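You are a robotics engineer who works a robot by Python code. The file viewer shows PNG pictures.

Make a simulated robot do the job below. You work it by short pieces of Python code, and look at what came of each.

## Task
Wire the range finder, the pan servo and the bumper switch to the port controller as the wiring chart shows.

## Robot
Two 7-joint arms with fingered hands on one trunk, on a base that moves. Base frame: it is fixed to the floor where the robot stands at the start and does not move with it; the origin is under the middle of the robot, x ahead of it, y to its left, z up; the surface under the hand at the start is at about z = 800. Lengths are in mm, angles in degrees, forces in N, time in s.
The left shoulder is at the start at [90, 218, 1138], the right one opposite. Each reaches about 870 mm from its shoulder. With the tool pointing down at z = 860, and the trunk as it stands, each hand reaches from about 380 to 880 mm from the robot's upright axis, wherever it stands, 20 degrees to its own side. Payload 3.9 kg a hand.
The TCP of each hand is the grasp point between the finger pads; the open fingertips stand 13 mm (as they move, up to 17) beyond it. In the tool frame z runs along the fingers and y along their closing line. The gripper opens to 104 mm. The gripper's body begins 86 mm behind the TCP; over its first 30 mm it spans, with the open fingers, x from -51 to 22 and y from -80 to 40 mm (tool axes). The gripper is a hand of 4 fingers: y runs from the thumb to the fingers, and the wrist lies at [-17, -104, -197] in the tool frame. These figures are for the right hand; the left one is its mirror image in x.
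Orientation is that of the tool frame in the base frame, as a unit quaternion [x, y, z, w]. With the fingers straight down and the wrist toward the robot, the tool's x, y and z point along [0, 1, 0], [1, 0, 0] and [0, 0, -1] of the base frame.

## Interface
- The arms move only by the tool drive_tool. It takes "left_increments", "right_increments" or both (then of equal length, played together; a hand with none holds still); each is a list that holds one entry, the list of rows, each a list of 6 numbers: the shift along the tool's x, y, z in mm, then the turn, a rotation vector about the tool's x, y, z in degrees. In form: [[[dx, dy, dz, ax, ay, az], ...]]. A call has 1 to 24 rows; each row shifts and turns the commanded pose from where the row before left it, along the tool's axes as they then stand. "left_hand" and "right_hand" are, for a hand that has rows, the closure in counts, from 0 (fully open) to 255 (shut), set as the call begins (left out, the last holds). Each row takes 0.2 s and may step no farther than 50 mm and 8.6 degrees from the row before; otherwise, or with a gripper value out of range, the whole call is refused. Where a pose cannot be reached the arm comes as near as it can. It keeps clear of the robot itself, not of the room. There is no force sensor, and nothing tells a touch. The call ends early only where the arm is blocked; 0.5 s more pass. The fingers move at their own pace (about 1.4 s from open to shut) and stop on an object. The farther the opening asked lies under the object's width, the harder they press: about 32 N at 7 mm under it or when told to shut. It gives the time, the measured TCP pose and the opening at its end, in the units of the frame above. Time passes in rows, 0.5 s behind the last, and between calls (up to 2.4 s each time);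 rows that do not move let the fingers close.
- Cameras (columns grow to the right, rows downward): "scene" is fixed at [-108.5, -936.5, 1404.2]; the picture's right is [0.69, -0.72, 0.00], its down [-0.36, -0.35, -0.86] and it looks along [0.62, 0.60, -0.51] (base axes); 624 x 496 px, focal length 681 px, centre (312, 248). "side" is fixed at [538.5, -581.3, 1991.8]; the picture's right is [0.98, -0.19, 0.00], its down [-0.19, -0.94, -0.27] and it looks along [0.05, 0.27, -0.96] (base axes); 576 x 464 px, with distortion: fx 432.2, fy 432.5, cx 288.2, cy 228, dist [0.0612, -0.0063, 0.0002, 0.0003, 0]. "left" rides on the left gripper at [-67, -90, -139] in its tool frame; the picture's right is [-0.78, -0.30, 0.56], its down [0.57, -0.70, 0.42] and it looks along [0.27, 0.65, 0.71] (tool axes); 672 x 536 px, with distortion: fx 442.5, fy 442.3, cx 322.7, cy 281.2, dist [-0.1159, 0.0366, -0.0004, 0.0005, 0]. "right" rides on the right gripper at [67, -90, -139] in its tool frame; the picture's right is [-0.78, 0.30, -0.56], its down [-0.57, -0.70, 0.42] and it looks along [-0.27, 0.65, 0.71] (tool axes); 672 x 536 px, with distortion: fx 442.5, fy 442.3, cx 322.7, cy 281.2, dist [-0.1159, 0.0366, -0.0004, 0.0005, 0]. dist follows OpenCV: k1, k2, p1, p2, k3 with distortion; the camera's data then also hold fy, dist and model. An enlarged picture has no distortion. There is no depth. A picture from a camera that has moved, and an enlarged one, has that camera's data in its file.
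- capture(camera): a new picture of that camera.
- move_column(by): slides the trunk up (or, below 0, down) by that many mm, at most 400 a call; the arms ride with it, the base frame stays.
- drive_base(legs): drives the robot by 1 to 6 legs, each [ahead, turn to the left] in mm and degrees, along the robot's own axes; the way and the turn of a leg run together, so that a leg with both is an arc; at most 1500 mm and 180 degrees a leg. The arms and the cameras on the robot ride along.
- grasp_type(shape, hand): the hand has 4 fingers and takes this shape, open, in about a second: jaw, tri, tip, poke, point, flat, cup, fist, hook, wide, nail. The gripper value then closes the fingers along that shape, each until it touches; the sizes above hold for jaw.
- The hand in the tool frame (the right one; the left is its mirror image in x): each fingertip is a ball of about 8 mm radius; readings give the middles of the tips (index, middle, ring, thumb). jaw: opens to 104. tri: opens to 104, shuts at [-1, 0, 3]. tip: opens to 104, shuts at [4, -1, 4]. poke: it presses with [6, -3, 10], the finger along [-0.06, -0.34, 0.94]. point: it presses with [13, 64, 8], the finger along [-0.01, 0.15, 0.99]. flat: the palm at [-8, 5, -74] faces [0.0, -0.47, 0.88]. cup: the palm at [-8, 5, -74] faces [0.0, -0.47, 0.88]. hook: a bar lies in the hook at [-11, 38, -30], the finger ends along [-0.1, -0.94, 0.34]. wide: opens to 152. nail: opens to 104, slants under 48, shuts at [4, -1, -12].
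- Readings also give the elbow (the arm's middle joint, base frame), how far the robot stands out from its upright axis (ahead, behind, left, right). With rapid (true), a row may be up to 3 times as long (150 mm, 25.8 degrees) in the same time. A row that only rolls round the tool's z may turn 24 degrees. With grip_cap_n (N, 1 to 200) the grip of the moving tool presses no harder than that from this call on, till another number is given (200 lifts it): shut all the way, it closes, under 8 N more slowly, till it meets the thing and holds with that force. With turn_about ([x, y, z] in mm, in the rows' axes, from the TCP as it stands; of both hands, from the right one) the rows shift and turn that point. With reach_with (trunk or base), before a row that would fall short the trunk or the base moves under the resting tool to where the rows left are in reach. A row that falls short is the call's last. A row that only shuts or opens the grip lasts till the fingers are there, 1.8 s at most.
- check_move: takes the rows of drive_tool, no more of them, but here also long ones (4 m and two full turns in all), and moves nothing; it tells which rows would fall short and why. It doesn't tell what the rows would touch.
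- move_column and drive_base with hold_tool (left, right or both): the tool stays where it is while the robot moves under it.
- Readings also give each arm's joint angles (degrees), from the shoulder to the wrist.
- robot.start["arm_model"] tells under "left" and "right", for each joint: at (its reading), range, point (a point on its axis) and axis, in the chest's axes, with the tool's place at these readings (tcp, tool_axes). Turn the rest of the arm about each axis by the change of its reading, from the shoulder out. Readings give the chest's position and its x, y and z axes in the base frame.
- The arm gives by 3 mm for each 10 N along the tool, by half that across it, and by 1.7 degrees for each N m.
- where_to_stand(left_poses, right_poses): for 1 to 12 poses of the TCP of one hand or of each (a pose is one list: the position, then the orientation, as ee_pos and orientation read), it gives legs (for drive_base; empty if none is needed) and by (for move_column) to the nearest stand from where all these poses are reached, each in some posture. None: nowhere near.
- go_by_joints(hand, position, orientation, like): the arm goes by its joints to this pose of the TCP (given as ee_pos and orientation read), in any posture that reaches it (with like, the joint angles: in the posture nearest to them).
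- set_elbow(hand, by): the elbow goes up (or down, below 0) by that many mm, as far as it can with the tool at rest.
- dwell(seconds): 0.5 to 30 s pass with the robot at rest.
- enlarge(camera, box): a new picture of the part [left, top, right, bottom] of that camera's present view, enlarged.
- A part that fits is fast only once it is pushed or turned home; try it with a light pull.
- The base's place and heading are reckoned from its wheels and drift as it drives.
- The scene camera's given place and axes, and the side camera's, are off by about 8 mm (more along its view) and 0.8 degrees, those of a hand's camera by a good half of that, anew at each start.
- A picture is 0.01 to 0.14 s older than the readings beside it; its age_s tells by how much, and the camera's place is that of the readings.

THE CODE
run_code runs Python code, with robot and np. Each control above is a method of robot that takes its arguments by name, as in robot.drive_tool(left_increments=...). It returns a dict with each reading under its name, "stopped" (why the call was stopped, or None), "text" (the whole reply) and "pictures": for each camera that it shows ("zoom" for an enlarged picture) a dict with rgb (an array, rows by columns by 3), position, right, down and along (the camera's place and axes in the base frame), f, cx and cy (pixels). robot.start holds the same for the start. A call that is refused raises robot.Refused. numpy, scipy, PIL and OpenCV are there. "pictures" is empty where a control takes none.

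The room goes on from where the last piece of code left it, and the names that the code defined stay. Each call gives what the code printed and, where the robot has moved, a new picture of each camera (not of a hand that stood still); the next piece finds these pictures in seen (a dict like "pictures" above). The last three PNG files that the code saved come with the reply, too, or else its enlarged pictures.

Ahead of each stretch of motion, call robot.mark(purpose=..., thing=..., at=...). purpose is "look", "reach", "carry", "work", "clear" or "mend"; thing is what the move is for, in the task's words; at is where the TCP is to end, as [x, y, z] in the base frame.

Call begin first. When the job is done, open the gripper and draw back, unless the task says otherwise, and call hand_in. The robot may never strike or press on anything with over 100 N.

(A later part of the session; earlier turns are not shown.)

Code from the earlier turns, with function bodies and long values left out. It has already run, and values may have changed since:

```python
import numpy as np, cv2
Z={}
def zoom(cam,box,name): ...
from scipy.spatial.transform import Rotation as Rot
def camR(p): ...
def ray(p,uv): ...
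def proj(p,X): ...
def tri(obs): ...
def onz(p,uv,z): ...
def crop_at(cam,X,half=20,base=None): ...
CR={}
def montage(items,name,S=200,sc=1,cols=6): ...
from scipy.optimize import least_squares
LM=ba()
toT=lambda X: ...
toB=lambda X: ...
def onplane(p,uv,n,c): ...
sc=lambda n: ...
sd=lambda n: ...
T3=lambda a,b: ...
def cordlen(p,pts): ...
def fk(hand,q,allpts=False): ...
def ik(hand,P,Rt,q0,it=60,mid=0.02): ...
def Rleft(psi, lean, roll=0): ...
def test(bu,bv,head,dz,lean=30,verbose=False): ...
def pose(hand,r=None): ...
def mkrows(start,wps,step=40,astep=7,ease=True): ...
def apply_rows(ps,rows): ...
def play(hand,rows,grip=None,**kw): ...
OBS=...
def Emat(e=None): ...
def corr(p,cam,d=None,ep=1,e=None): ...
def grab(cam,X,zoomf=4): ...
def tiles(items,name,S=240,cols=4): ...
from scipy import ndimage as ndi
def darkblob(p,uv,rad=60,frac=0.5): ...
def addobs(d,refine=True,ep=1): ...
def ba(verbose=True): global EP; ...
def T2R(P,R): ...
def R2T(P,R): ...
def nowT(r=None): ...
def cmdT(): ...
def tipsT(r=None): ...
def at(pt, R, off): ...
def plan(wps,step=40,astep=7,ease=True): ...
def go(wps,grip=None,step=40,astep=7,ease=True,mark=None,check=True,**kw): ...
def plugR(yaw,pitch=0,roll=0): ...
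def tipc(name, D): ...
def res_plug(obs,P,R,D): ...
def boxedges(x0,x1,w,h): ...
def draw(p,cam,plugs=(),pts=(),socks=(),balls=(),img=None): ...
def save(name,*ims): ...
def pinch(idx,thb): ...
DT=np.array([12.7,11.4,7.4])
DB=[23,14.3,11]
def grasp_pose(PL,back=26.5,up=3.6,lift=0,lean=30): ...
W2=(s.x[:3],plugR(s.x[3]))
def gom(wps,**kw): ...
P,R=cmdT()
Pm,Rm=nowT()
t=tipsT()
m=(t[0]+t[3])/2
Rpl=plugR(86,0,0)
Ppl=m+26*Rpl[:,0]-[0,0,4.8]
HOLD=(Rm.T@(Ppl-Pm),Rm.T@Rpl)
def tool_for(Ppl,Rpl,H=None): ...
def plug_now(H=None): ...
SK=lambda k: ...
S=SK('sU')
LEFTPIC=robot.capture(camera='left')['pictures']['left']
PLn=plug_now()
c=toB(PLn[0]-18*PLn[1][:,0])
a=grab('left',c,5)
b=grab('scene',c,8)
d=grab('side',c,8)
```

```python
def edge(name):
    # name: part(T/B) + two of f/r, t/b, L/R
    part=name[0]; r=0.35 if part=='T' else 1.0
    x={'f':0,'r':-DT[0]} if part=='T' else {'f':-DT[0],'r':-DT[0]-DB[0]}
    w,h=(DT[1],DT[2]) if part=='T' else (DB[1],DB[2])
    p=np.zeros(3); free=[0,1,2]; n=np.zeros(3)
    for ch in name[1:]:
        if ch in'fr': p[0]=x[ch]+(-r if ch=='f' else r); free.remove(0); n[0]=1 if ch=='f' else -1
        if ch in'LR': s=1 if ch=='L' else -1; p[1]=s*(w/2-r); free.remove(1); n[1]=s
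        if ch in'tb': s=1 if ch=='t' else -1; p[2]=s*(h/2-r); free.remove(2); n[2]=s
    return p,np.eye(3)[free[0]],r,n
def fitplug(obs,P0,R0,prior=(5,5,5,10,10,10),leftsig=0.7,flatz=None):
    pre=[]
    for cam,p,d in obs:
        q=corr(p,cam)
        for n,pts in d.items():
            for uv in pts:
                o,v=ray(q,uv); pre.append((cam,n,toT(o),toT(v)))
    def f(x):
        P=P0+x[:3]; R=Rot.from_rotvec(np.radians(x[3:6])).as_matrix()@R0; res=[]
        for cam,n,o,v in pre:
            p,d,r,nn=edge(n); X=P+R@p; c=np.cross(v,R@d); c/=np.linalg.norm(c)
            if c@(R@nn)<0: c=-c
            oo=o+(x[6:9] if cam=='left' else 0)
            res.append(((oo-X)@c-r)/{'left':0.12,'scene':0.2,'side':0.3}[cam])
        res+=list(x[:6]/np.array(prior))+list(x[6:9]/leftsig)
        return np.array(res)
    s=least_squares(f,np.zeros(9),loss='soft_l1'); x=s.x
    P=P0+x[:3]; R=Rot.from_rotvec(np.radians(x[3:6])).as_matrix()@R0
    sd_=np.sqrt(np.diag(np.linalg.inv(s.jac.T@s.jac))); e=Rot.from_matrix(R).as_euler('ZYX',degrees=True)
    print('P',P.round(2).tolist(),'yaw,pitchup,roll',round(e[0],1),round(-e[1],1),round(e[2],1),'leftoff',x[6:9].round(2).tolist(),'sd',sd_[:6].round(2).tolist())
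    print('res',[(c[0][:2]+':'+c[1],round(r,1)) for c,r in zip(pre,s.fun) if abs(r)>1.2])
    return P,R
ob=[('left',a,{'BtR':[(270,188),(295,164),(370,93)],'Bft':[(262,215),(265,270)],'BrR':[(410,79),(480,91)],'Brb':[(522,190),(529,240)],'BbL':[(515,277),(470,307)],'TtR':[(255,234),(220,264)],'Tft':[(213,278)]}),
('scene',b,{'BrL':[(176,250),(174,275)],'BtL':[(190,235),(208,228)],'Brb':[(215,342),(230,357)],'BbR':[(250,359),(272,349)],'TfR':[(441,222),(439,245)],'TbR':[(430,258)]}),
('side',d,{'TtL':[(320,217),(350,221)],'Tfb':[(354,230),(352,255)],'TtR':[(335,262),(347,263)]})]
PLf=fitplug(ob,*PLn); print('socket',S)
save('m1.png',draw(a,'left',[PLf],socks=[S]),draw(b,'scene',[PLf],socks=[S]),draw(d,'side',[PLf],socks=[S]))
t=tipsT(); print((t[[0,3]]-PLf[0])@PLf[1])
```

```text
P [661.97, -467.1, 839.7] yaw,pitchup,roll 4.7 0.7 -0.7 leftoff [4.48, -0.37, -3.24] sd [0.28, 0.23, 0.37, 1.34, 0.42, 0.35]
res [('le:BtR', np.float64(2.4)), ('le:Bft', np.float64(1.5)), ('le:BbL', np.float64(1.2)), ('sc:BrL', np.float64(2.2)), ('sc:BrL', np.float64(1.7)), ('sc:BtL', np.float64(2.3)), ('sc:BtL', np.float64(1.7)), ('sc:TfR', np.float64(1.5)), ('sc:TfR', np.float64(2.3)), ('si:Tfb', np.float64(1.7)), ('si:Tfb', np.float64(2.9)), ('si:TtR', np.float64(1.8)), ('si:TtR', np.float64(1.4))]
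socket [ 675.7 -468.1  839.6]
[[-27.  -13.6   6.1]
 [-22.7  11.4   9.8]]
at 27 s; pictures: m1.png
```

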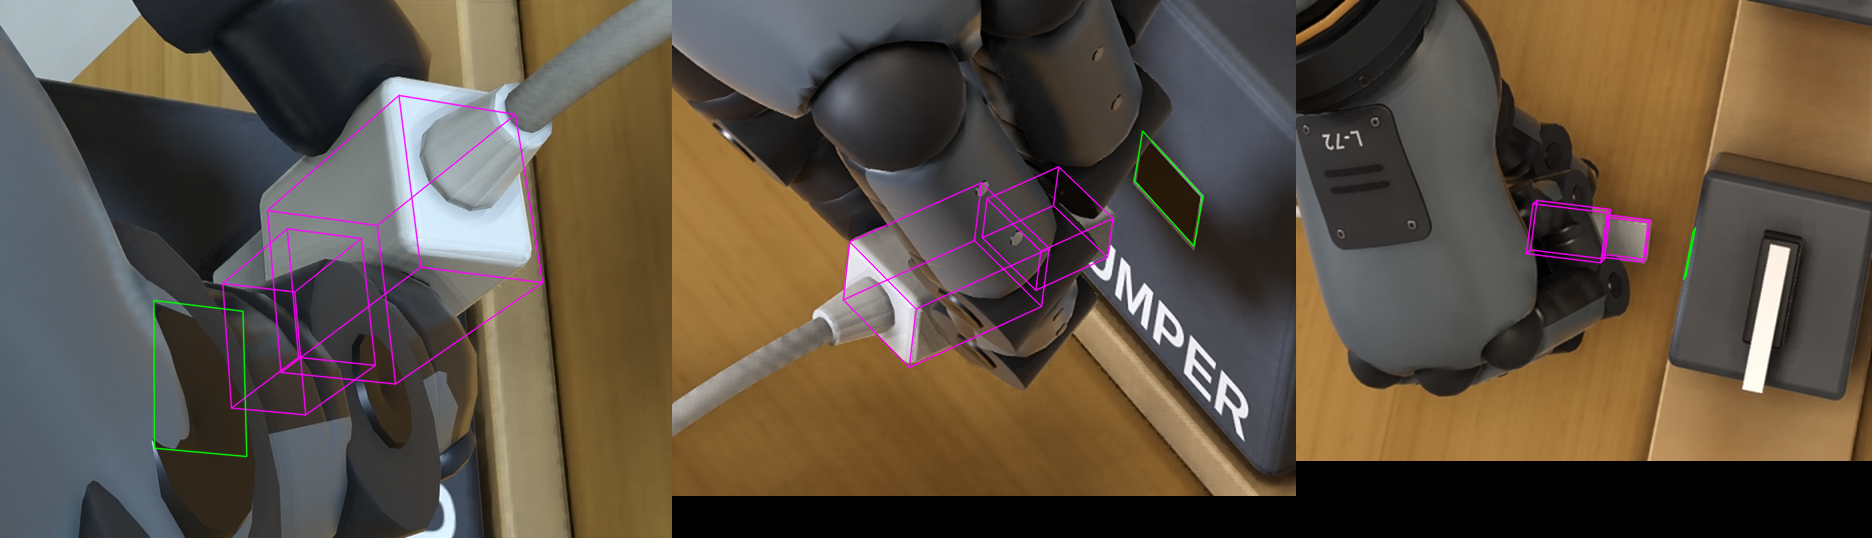

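```python
def snap(obs,P,R,rad=4):
    out=[]
    for cam,p,d in obs:
        q=corr(p,cam); im=[ndi.gaussian_filter(p['rgb'][...,i].astype(float),0.8) for i in range(3)]; dd={}
        for n,pts in d.items():
            e,dr,r,nn=edge(n); A,B=proj(q,toB([P+R@e,P+R@(e+dr)])); tg=(B-A)/np.linalg.norm(B-A); nr=np.array([-tg[1],tg[0]]); L=[]
            for uv in pts:
                s=np.arange(-rad,rad+.01,.25); G=0
                pts_=np.array(uv,float)+s[:,None,None]*nr+np.arange(-3,4)[None,:,None]*tg
                for I in im:
                    v=ndi.map_coordinates(I,[pts_[...,1],pts_[...,0]],order=1).mean(1); G=G+np.gradient(v)**2
                G=ndi.gaussian_filter1d(np.sqrt(G),2)*np.exp(-0.5*(s/(1.5*rad))**2); L.append(np.array(uv)+s[np.argmax(G)]*nr)
            dd[n]=L
        out.append((cam,p,dd))
    return out
RAD={'T':0.35,'B':1.0}
def edge(name):
    part=name[0]; r=RAD[part]
    x={'f':0,'r':-DT[0]} if part=='T' else {'f':-DT[0],'r':-DT[0]-DB[0]}
    w,h=(DT[1],DT[2]) if part=='T' else (DB[1],DB[2])
    p=np.zeros(3); free=[0,1,2]; n=np.zeros(3)
    for ch in name[1:]:
        if ch in'fr': p[0]=x[ch]+(-r if ch=='f' else r); free.remove(0); n[0]=1 if ch=='f' else -1
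        if ch in'LR': s=1 if ch=='L' else -1; p[1]=s*(w/2-r); free.remove(1); n[1]=s
        if ch in'tb': s=1 if ch=='t' else -1; p[2]=s*(h/2-r); free.remove(2); n[2]=s
    return p,np.eye(3)[free[0]],r,n
od=snap([('left',Z['l_w2'],{'BtR':[(190,288),(245,381)],'Brt':[(187,260),(203,230)],'BrL':[(255,177),(305,186)],'BbL':[(333,208),(388,296)],'TbL':[(399,338),(425,380)],'Tfb':[(419,412),(388,462)],'TfR':[(335,469),(368,474)],'TtR':[(287,410),(316,456)]}),
('scene',Z['s12_w2'],{'TtR':[(298,183),(322,217)],'Tft':[(220,190),(275,174)],'TfL':[(197,210),(197,238)],'TbL':[(207,260),(232,292)],'BbL':[(255,352),(320,440)],'BtR':[(370,245),(435,325)],'BrR':[(449,360),(448,405)],'Brb':[(345,452),(375,444)],'Bft':[(270,246),(330,229)],'BfL':[(239,275),(238,320)]}),
('left',Z['l_w2b'],{'BtR':[(212,95),(234,195)],'BbL':[(380,20),(405,110)],'TbL':[(400,170),(412,220)],'Tfb':[(402,258),(365,310)],'TfR':[(300,314),(335,323)],'TtR':[(268,235),(280,290)]})],*W2)
def resd(x):
    global DT,DB
    DT=x[6:9];DB=x[9:12]; P=x[:3];R=plugR(*x[3:6]); res=[]
    for i,(cam,p,d) in enumerate(od):
        q=corr(p,cam)
        for n,pts in d.items():
            e,dr,r,nn=edge(n)
            for uv in pts:
                o,v=ray(q,uv);o=toT(o)+x[12+3*i:15+3*i];v=toT(v); c=np.cross(v,R@dr);c/=np.linalg.norm(c); c*=np.sign(c@(R@nn)); res.append(((o-P-R@e)@c-r)/0.1)
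    return np.array(res+list(x[12:]/0.6)+[x[4]/0.3,x[5]/0.3])
s=least_squares(resd,np.r_[W2[0],90,0,0,DT,DB,np.zeros(9)],loss='soft_l1'); print(s.x.round(2).tolist()); print(s.fun.round(1)); resd(s.x); DT=DT.copy();DB=DB.copy()
PLf=fitplug(snap(ob,*PLf),*PLn); print('socket',S)
save('m1.png',draw(a,'left',[PLf],socks=[S]),draw(b,'scene',[PLf],socks=[S]),draw(d,'side',[PLf],socks=[S]))
t=tipsT(); print((t[[0,3]]-PLf[0])@PLf[1])
```

```text
[613.78, -257.37, 805.69, 89.97, 0.0, 0.08, 13.06, 11.51, 7.9, 23.67, 14.74, 11.64, -0.53, 0.1, -0.57, 0.28, -0.09, 0.02, 0.15, -0.0, 0.53]
[ 0.1  0.1  0.   0.1  0.  -0.3  0.3 -0.2  0.   0.1  0.1  0.1  0.1 -0.4  0.   0.1  0.   0.1 -0.  -0.2  0.3  0.1 -0.2  0.1 -0.1  0.3  0.1 -0.   0.6
 -0.4 -0.6  0.4  0.   0.  -0.1  0.  -0.1 -0.   0.1 -0.3 -0.2 -0.1  0.4 -0.2  0.1 -0.3 -0.1 -0.1 -0.9  0.2 -0.9  0.5 -0.2  0.   0.2 -0.   0.9  0.
  0.3]
P [662.49, -466.89, 839.81] yaw,pitchup,roll 5.2 0.1 -1.0 leftoff [0.22, 1.25, -0.55] sd [0.17, 0.22, 0.36, 1.13, 0.36, 0.32]
res [('sc:TbR', np.float64(2.5)), ('si:TtL', np.float64(1.4)), ('si:TtL', np.float64(1.4)), ('si:TtR', np.float64(1.3)), ('si:TtR', np.float64(1.4))]
socket [ 675.7 -468.1  839.6]
[[-27.7 -13.5   5.6]
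 [-23.2  11.4   9.5]]
at 27 s; pictures: m1.png
```

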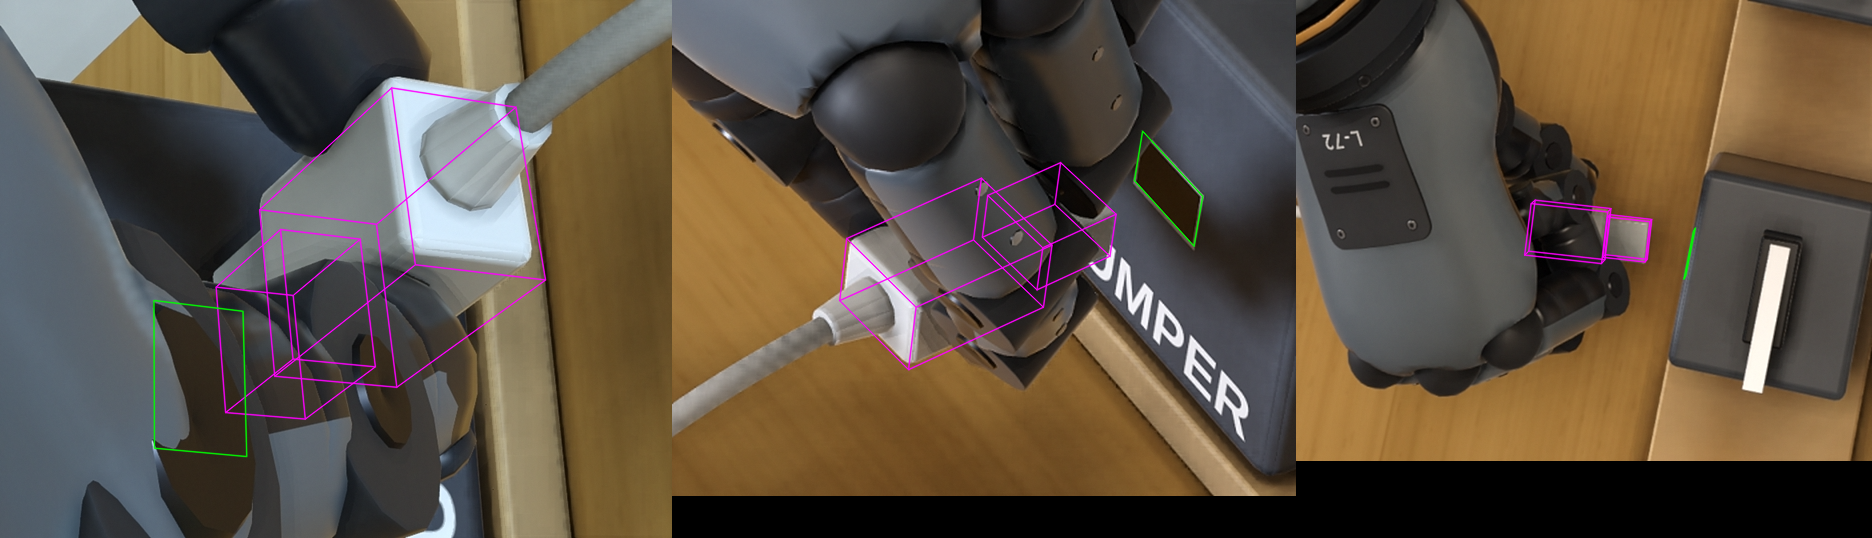

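```python
def sethold(PL):
    global HOLD
    Pm,Rm=nowT(); HOLD=(Rm.T@(PL[0]-Pm),Rm.T@PL[1])
sethold(PLf)
r=gom([tool_for(S+[-5,0,0],plugR(0)),tool_for(S+[-1,0,0],plugR(0)),tool_for(S+[4.5,0,0],plugR(0))],step=3,astep=3,ease=False,mark=('work','white lead plug into the bumper switch'))
def look3(PL,S,zs=(5,8,8),back=14):
    global LEFTPIC,a,b,d
    LEFTPIC=robot.capture(camera='left')['pictures']['left']; c=toB(PL[0]-back*PL[1][:,0])
    a=grab('left',c,zs[0]); b=grab('scene',c,zs[1]); d=grab('side',c,zs[2]); so=[] if S is None else [S]
    save('m1.png',a['rgb'],draw(a,'left',[PL],socks=so)); save('m2.png',b['rgb'],draw(b,'scene',[PL],socks=so)); save('m3.png',d['rgb'],draw(d,'side',[PL],socks=so))
print(plug_now()[0]-S)
look3(plug_now(),S)
```

```text
t 28.4 stopped None err [-2.7  0.2  1.6] [ 0.2  0.2 -0. ] w 12.3 q [61.5, 7.7, -55.6, 58.5, 17.8, -49.2, 12.6]
n 6 tips tool [-8.2, 9.4, 3.7] [-0.5, -14.8, 1.8] | T index [ 649.9 -481.6  845.1] thumb [ 651.2 -456.2  847. ] mid [ 650.5 -468.9  846.1]
[ 2.  -0.1 -0.1]
at 28 s; pictures: scene, left, side, m1.png, m2.png, m3.png
```

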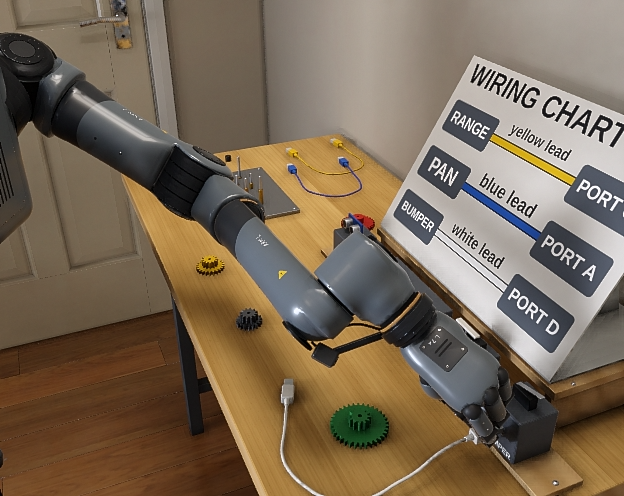

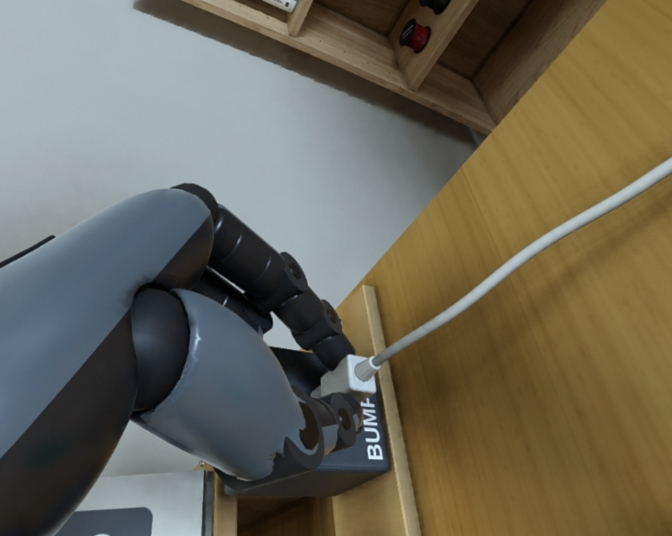

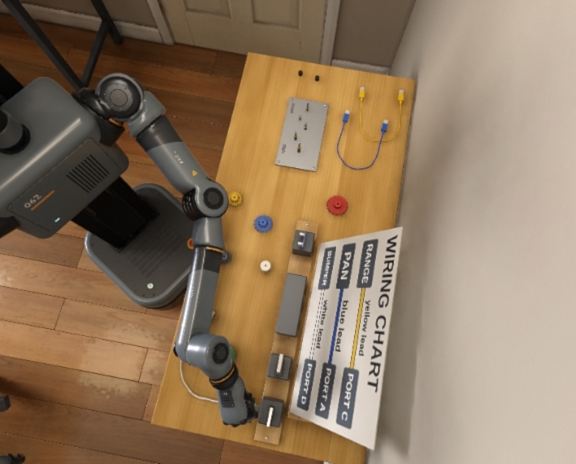

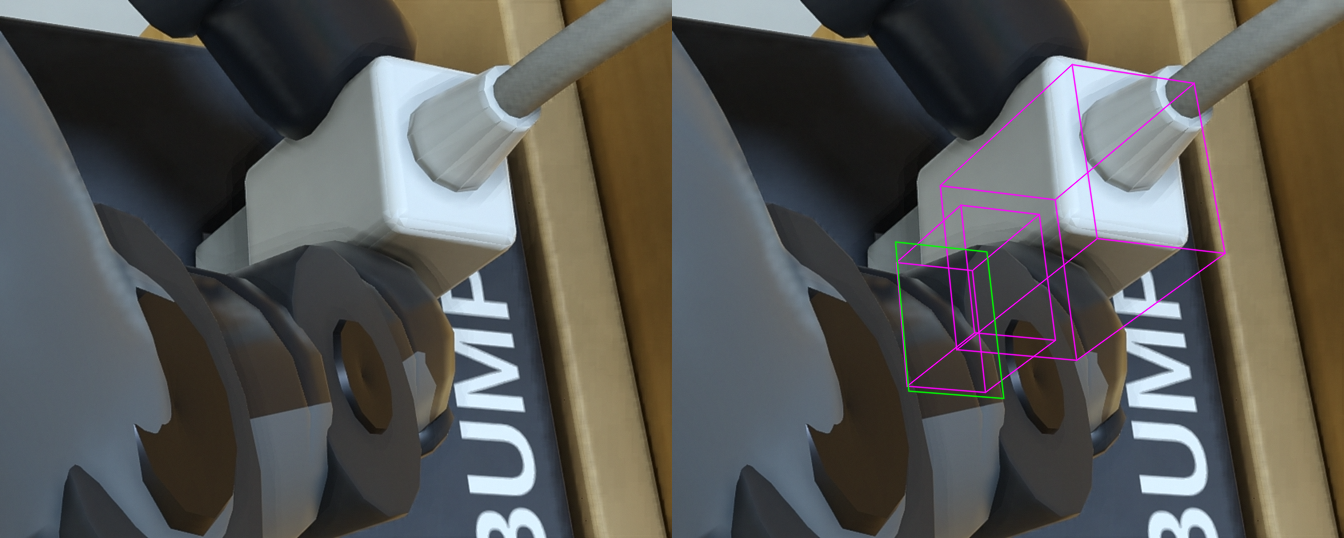

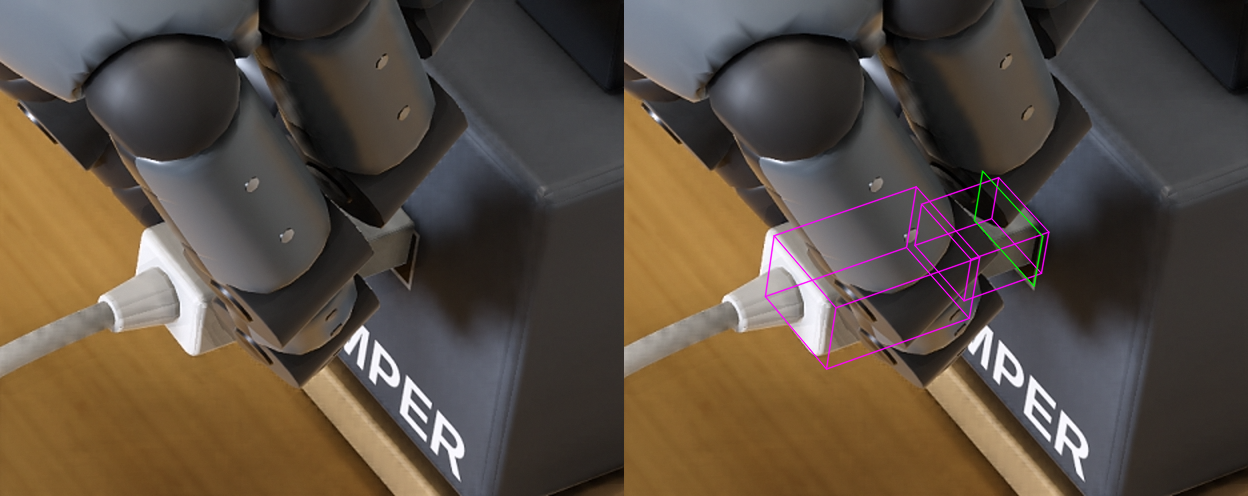

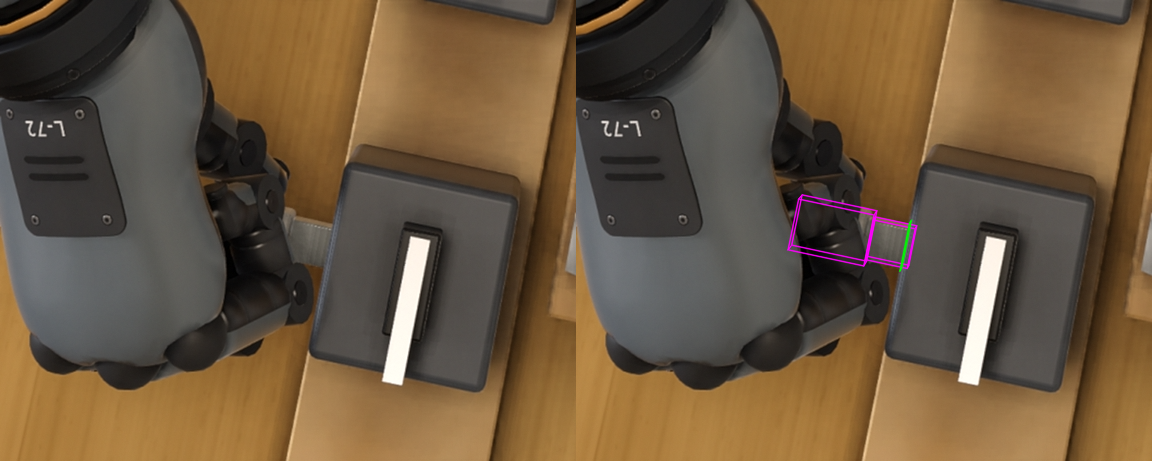

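```python
ob=[('left',a,{'BtR':[(258,160),(272,146),(345,85),(362,68)],'Bft':[(246,195),(249,250)],'BrR':[(400,58),(465,71)],'Brb':[(509,170),(514,225)],'BbL':[(500,256),(455,287)],'TtR':[(238,213),(205,242)],'Tft':[(196,258)]}),
('scene',b,{'BrL':[(140,250),(138,265)],'BtL':[(152,227)],'Brb':[(175,338),(186,350)],'BbR':[(205,353),(230,345)],'TbR':[(380,270),(400,262)]}),
('side',d,{'TtL':[(300,220),(325,225)],'TtR':[(300,261),(318,265)]})]
PLn=plug_now()
PLf=fitplug(snap(ob,*PLn),*PLn); print('socket',S, PLf[0]-S)
save('m1.png',draw(a,'left',[PLf],socks=[S]),draw(b,'scene',[PLf],socks=[S]))
b2=grab('scene',toB(S),20); save('m2.png',b2['rgb'],draw(b2,'scene',[PLf],socks=[S]))
t=tipsT(); print((t[[0,3]]-PLf[0])@PLf[1])
Pm,Rm=nowT(); print(HOLD[0],Rm.T@(PLf[0]-Pm))
```

```text
P [676.03, -467.84, 841.78] yaw,pitchup,roll -0.6 1.2 2.1 leftoff [-0.31, 0.63, -1.69] sd [0.26, 0.27, 0.37, 1.02, 0.28, 0.24]
res [('si:TtL', np.float64(3.5)), ('si:TtL', np.float64(3.4))]
socket [ 675.7 -468.1  839.6] [0.4 0.2 2.1]
[[-25.9 -13.9   4.4]
 [-24.9  11.5   5.4]]
[15.8  0.5 21.8] [15.6  0.2 19. ]
at 28 s; pictures: m1.png, m2.png
```

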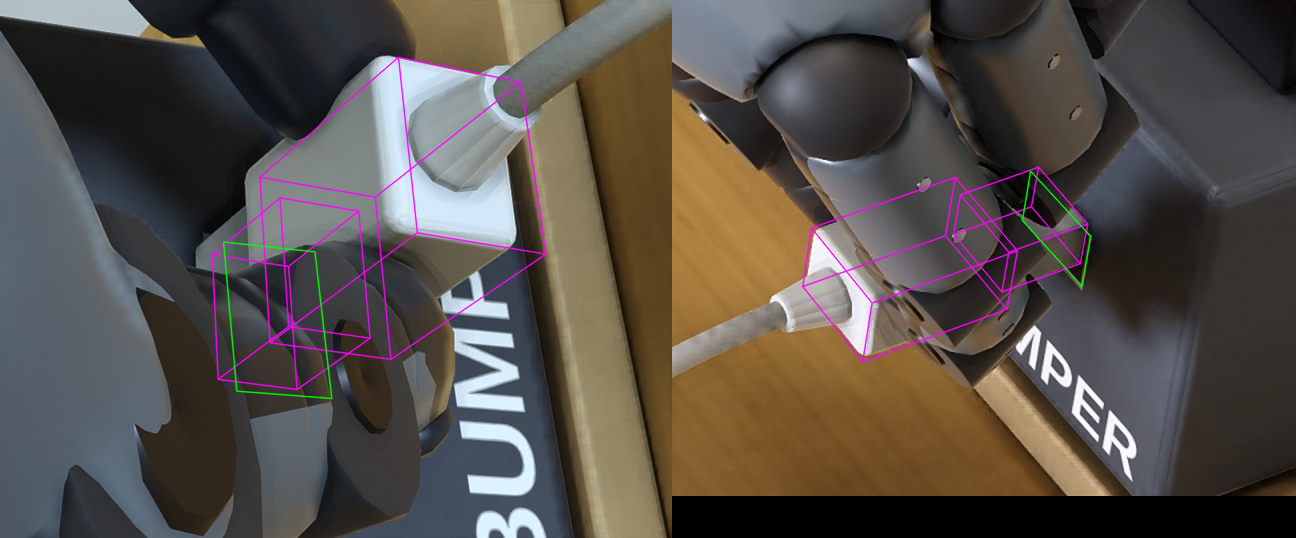

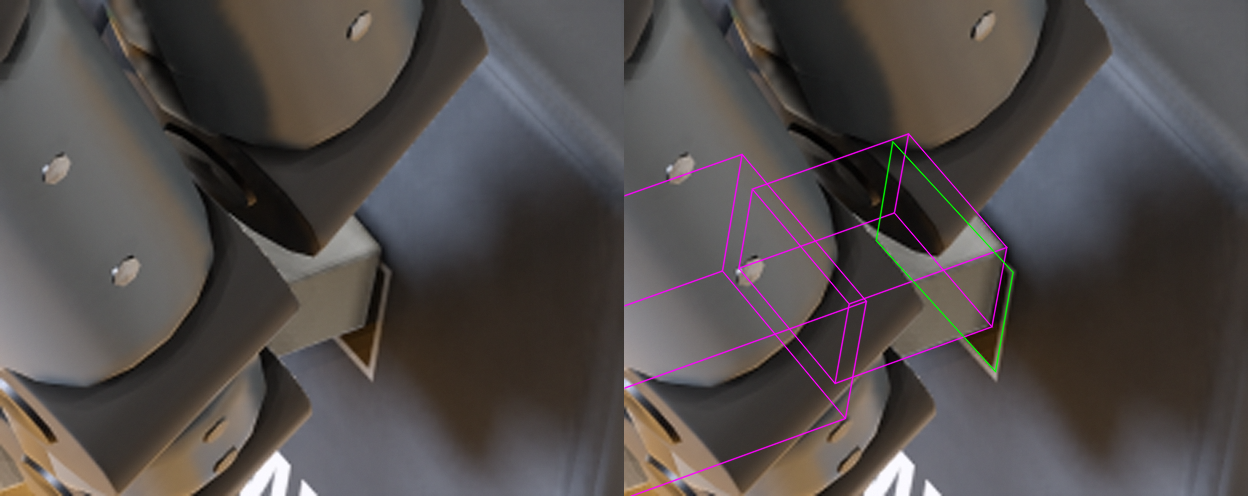

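```python
def rect(p,cam,S,vr=(32,-32),zr=(32,-36),k=10,du=0):
    vv,zz=np.meshgrid(np.arange(vr[0],vr[1],-1/k),np.arange(zr[0],zr[1],-1/k))
    X=np.stack([np.full(vv.size,S[0]+du),S[1]+vv.ravel(),S[2]+zz.ravel()],1); q=corr(p,cam)
    c=(toB(X)-q['position'])@camR(q); uv=c[:,:2]/c[:,2:]*[q['f'],q.get('fy',q['f'])]+[q['cx'],q['cy']]
    if 'dist' in q: uv=proj(q,toB(X))
    return cv2.remap(p['rgb'],uv[:,0].reshape(vv.shape).astype('f4'),uv[:,1].reshape(vv.shape).astype('f4'),cv2.INTER_CUBIC)
def grid(im,k=10,st=5):
    im=im.copy(); im[::k*st,:]=(0,160,0); im[:,::k*st]=(0,160,0); return im
ref=rect(CR['sU/scene'][0],'scene',S); a2=grab('left',toB(S+[0,0,-12]),4); cur=rect(a2,'left',S)
old=[o[2] for o in OBS if o[0]=='sU' and o[1]=='left']
save('m1.png',grid(ref),grid(cur),grid(rect(old[-1],'left',S)))
```

```text
at 28 s; pictures: m1.png
```

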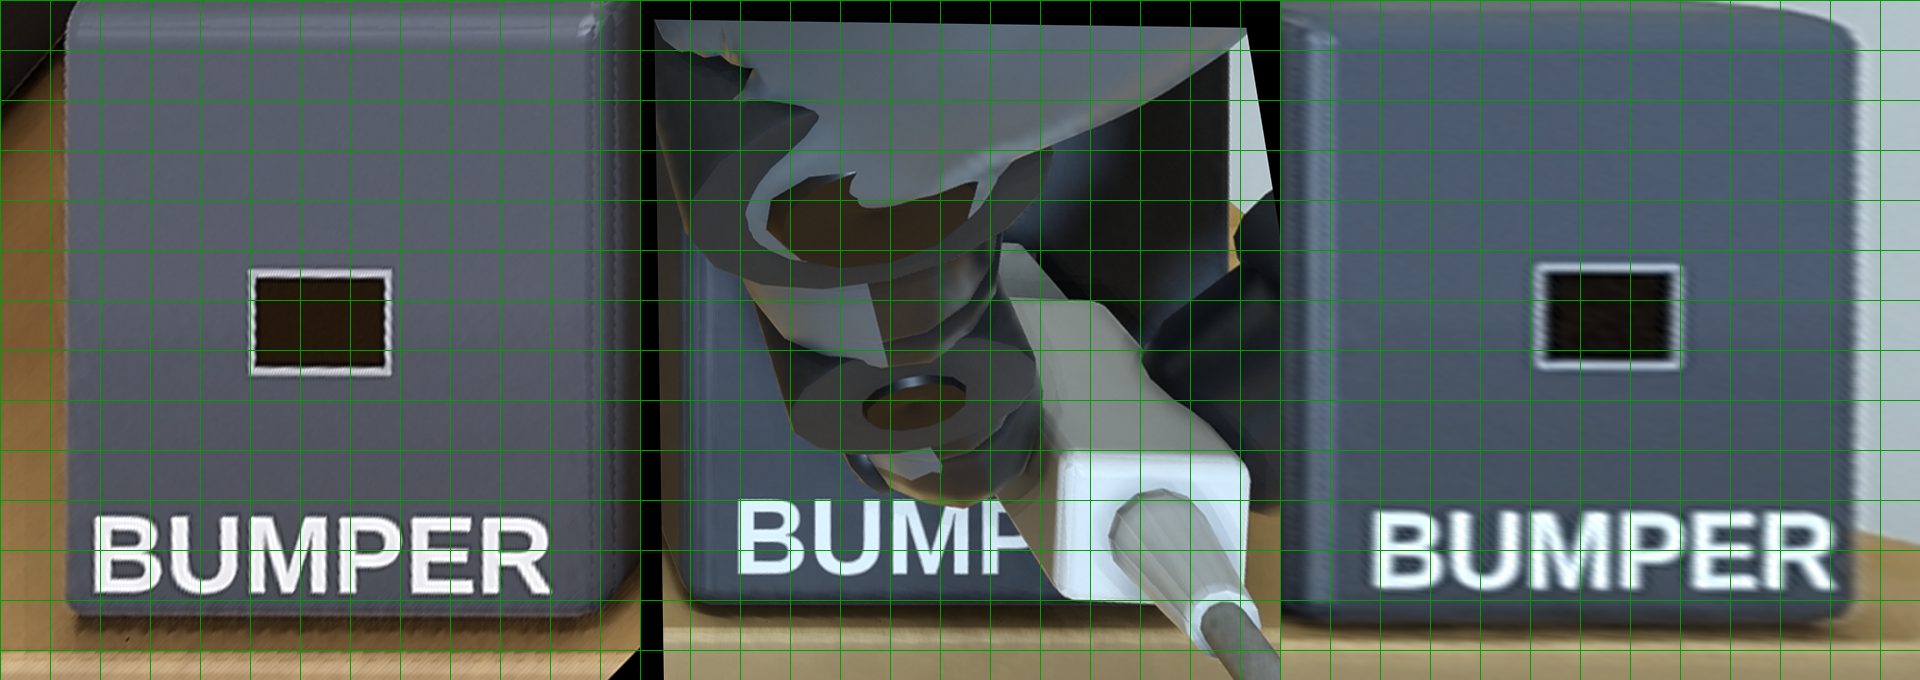

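```python
P,R=cmdT()
r=go([(P+[-6,0,-1.0],R)],step=3,mark=('mend','white lead plug at the bumper switch'))
PLn=plug_now(); print(PLn[0]-S)
look3(PLn,S)
b2=grab('scene',toB(S),16); a2=grab('left',toB(S+[0,0,-12]),4)
save('m3.png',grid(rect(a2,'left',S)),grid(rect(b2,'scene',S,vr=(20,-20),zr=(20,-20),k=15),k=15),d['rgb'])
```

```text
t 29.5 stopped None err [1.6 1.2 1.3] [0.1 0.2 0.2] w 10.0 q [61.0, 7.7, -55.8, 59.3, 16.9, -49.7, 13.3]
n 3 tips tool [-8.2, 9.4, 3.7] [3.0, -14.5, 1.2] | T index [ 647.5 -479.1  843.8] thumb [ 651.5 -453.2  847.9] mid [ 649.5 -466.1  845.9]
[-0.4  2.6 -1.5]
at 30 s; pictures: scene, side, m1.png, m2.png, m3.png
```

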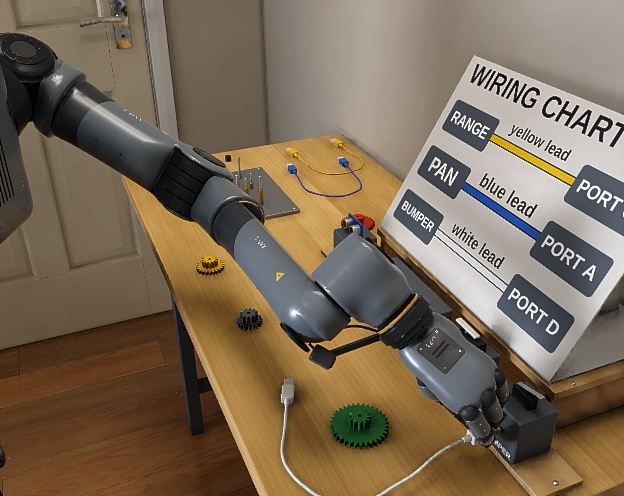

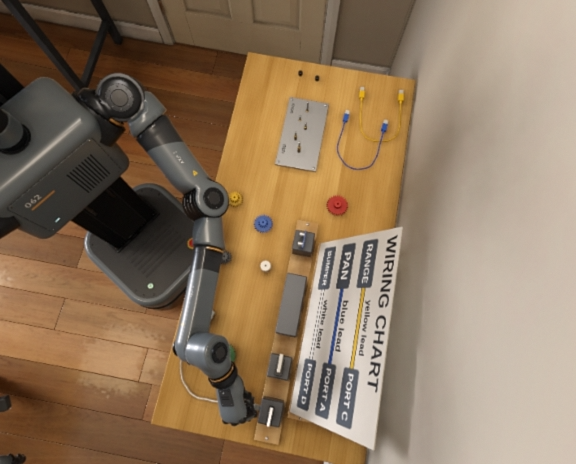

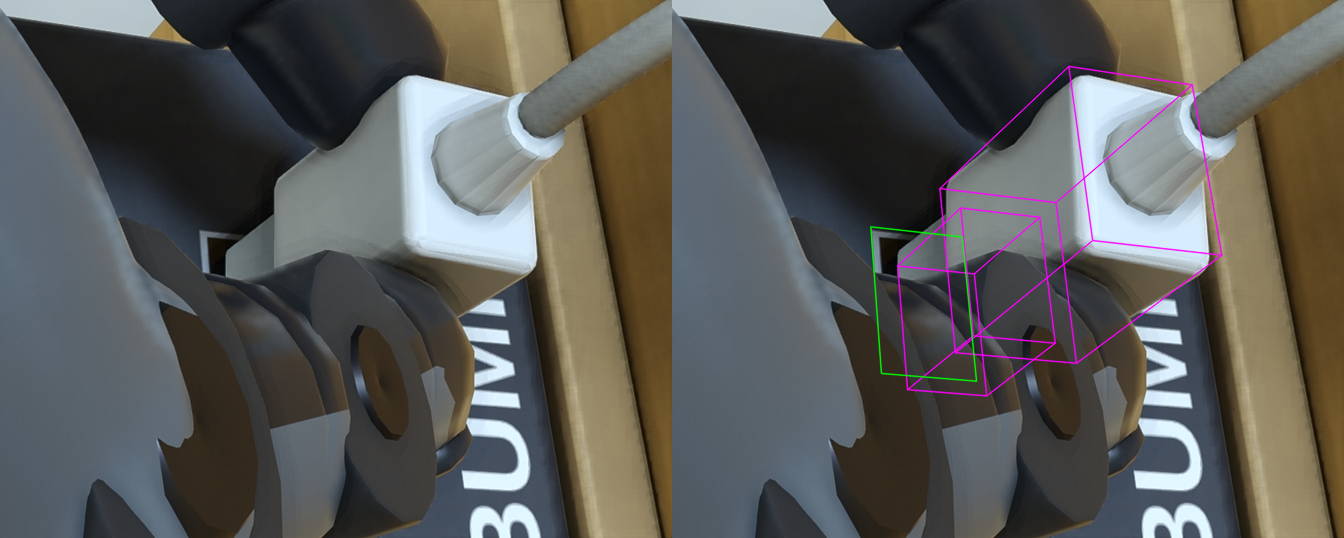

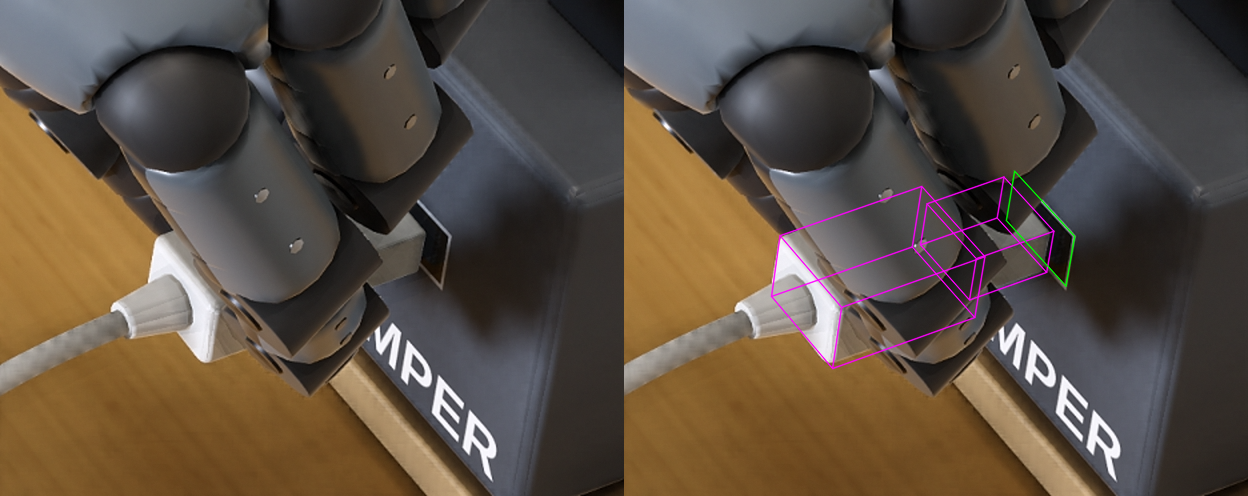

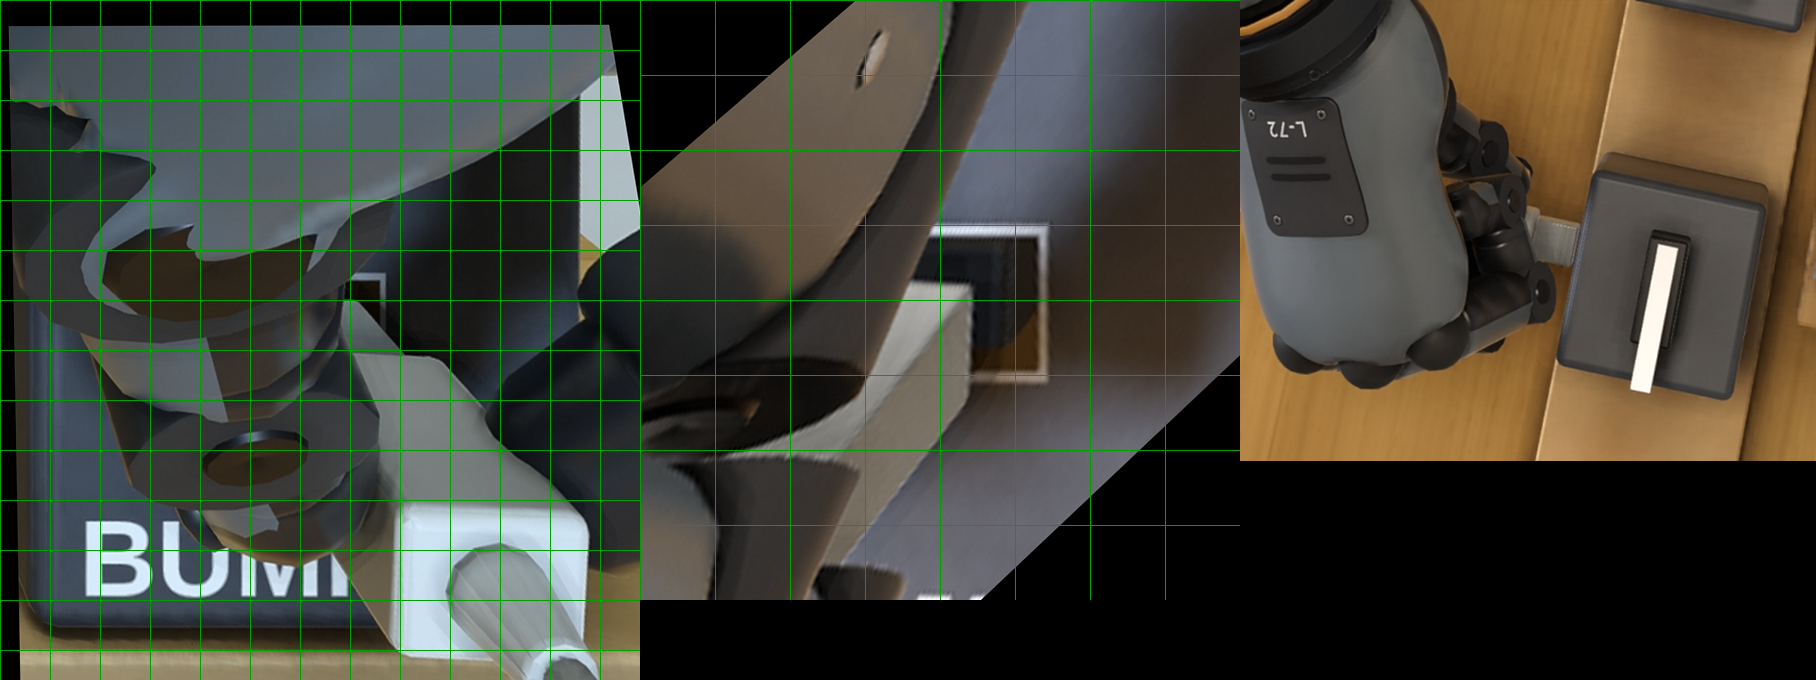

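```python
def meas(S,name='m1.png'):
    global LEFTPIC,a2,b2
    LEFTPIC=robot.capture(camera='left')['pictures']['left']
    a2=grab('left',toB(S+[-4,0,-3]),6); b2=grab('scene',toB(S+[-3,0,0]),16)
    ims=[]
    for p,cam in((a2,'left'),(b2,'scene')):
        im=rect(p,cam,S,vr=(15,-15),zr=(12,-15),k=20); im=np.clip(255*(im/255.)**0.7,0,255).astype('u1'); ims.append(im)
    save(name,*ims)
    global SLOPE
    SLOPE=[(lambda c:np.array([c[1]/c[0],c[2]/c[0]]))(toT(corr(p,cam)['position'])-S) for p,cam in((a2,'left'),(b2,'scene'))]
def solve(rimL,tipL,rimS,tipS):
    # top right corners (rim outer, plug tip) in the two rectified pictures, 20 px/mm
    A=[];y=[]
    for sl,rim,tip in zip(SLOPE,(rimL,rimS),(tipL,tipS)):
        dv=-(tip[0]-rim[0])/20-1.35; dz=-(tip[1]-rim[1])/20+1.25
        A+=[[sl[0],1,0],[sl[1],0,1]]; y+=[dv,dz]
    x,res,*_=np.linalg.lstsq(np.array(A),np.array(y),rcond=None); print('gap,dv,dz',x.round(2).tolist(),'res',res); return x
def nudge(du,dv,dz,step=3,mark=None,**kw):
    P,R=cmdT(); r=go([(P+[du,dv,dz],R)],step=step,ease=False,mark=mark,check=False,**kw); print('plug by reading',plug_now()[0]-S); return r
nudge(0.9,-1.4,0.6,mark=('work','white lead plug into the bumper switch'))
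meas(S)
```

```text
t 30.4 stopped None err [2.9 0.8 0.3] [0.1 0.2 0.2] w 10.4 q [61.6, 7.3, -55.7, 58.2, 17.3, -49.4, 13.0]
n 1 tips tool [-8.2, 9.4, 3.7] [-0.7, -15.8, 3.0] | T index [ 649.8 -480.3  843.4] thumb [ 651.2 -454.   844.1] mid [ 650.5 -467.1  843.7]
plug by reading [ 1.8  1.4 -1.9]
at 30 s; pictures: scene, side, m1.png
```

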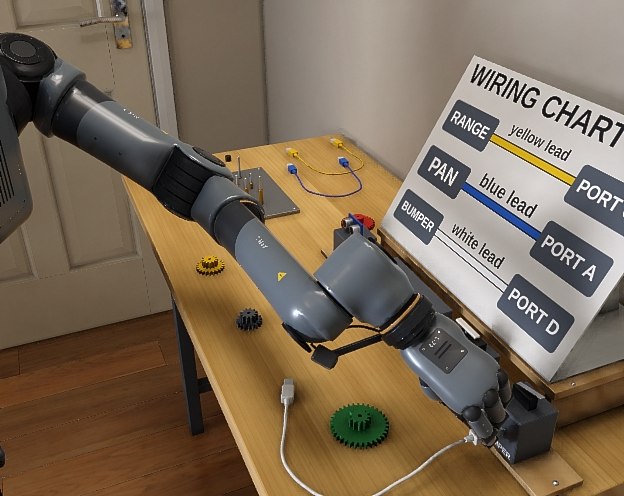

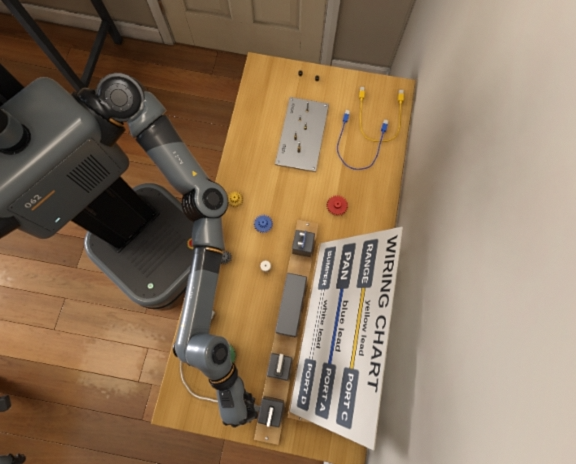

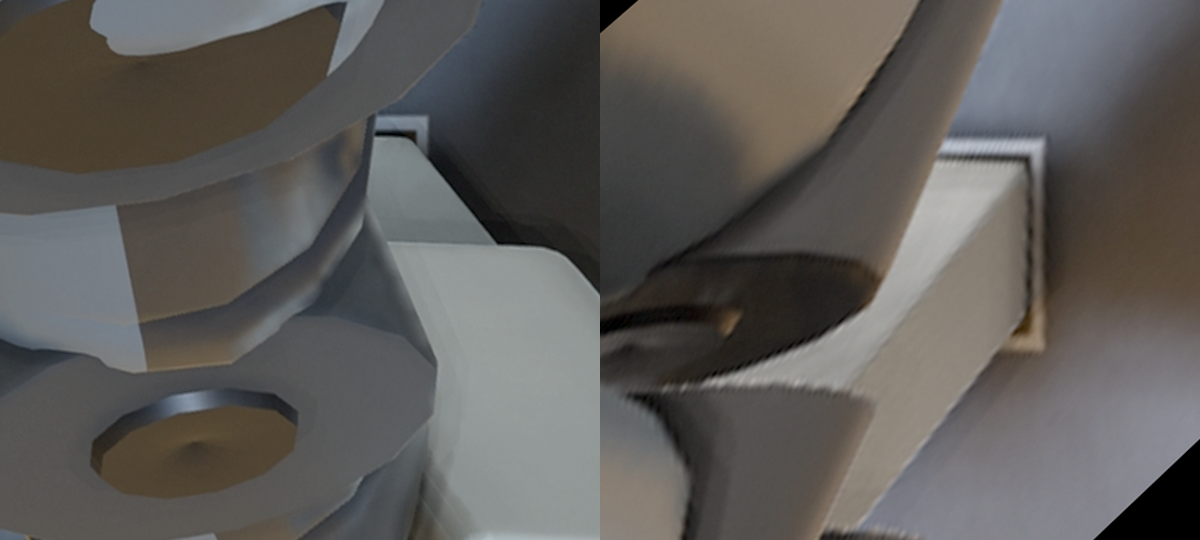

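```python
nudge(14,0.3,-0.2,step=2.5,mark=('work','white lead plug into the bumper switch'))
look3((S+[11,0,0],plugR(0)),S)
```

```text
t 31.9 stopped None err [-2.9  1.6  1.7] [0.2 0.2 0.3] w 10.9 q [62.5, 6.9, -55.5, 55.6, 18.8, -47.8, 11.7]
n 6 tips tool [-6.9, 8.5, 2.9] [0.5, -14.3, 1.8] | T index [ 658.7 -480.3  845.8] thumb [ 660.2 -456.4  847.1] mid [ 659.5 -468.4  846.4]
plug by reading [10.2  0.2 -0.7]
at 32 s; pictures: scene, left, side, m1.png, m2.png, m3.png
```

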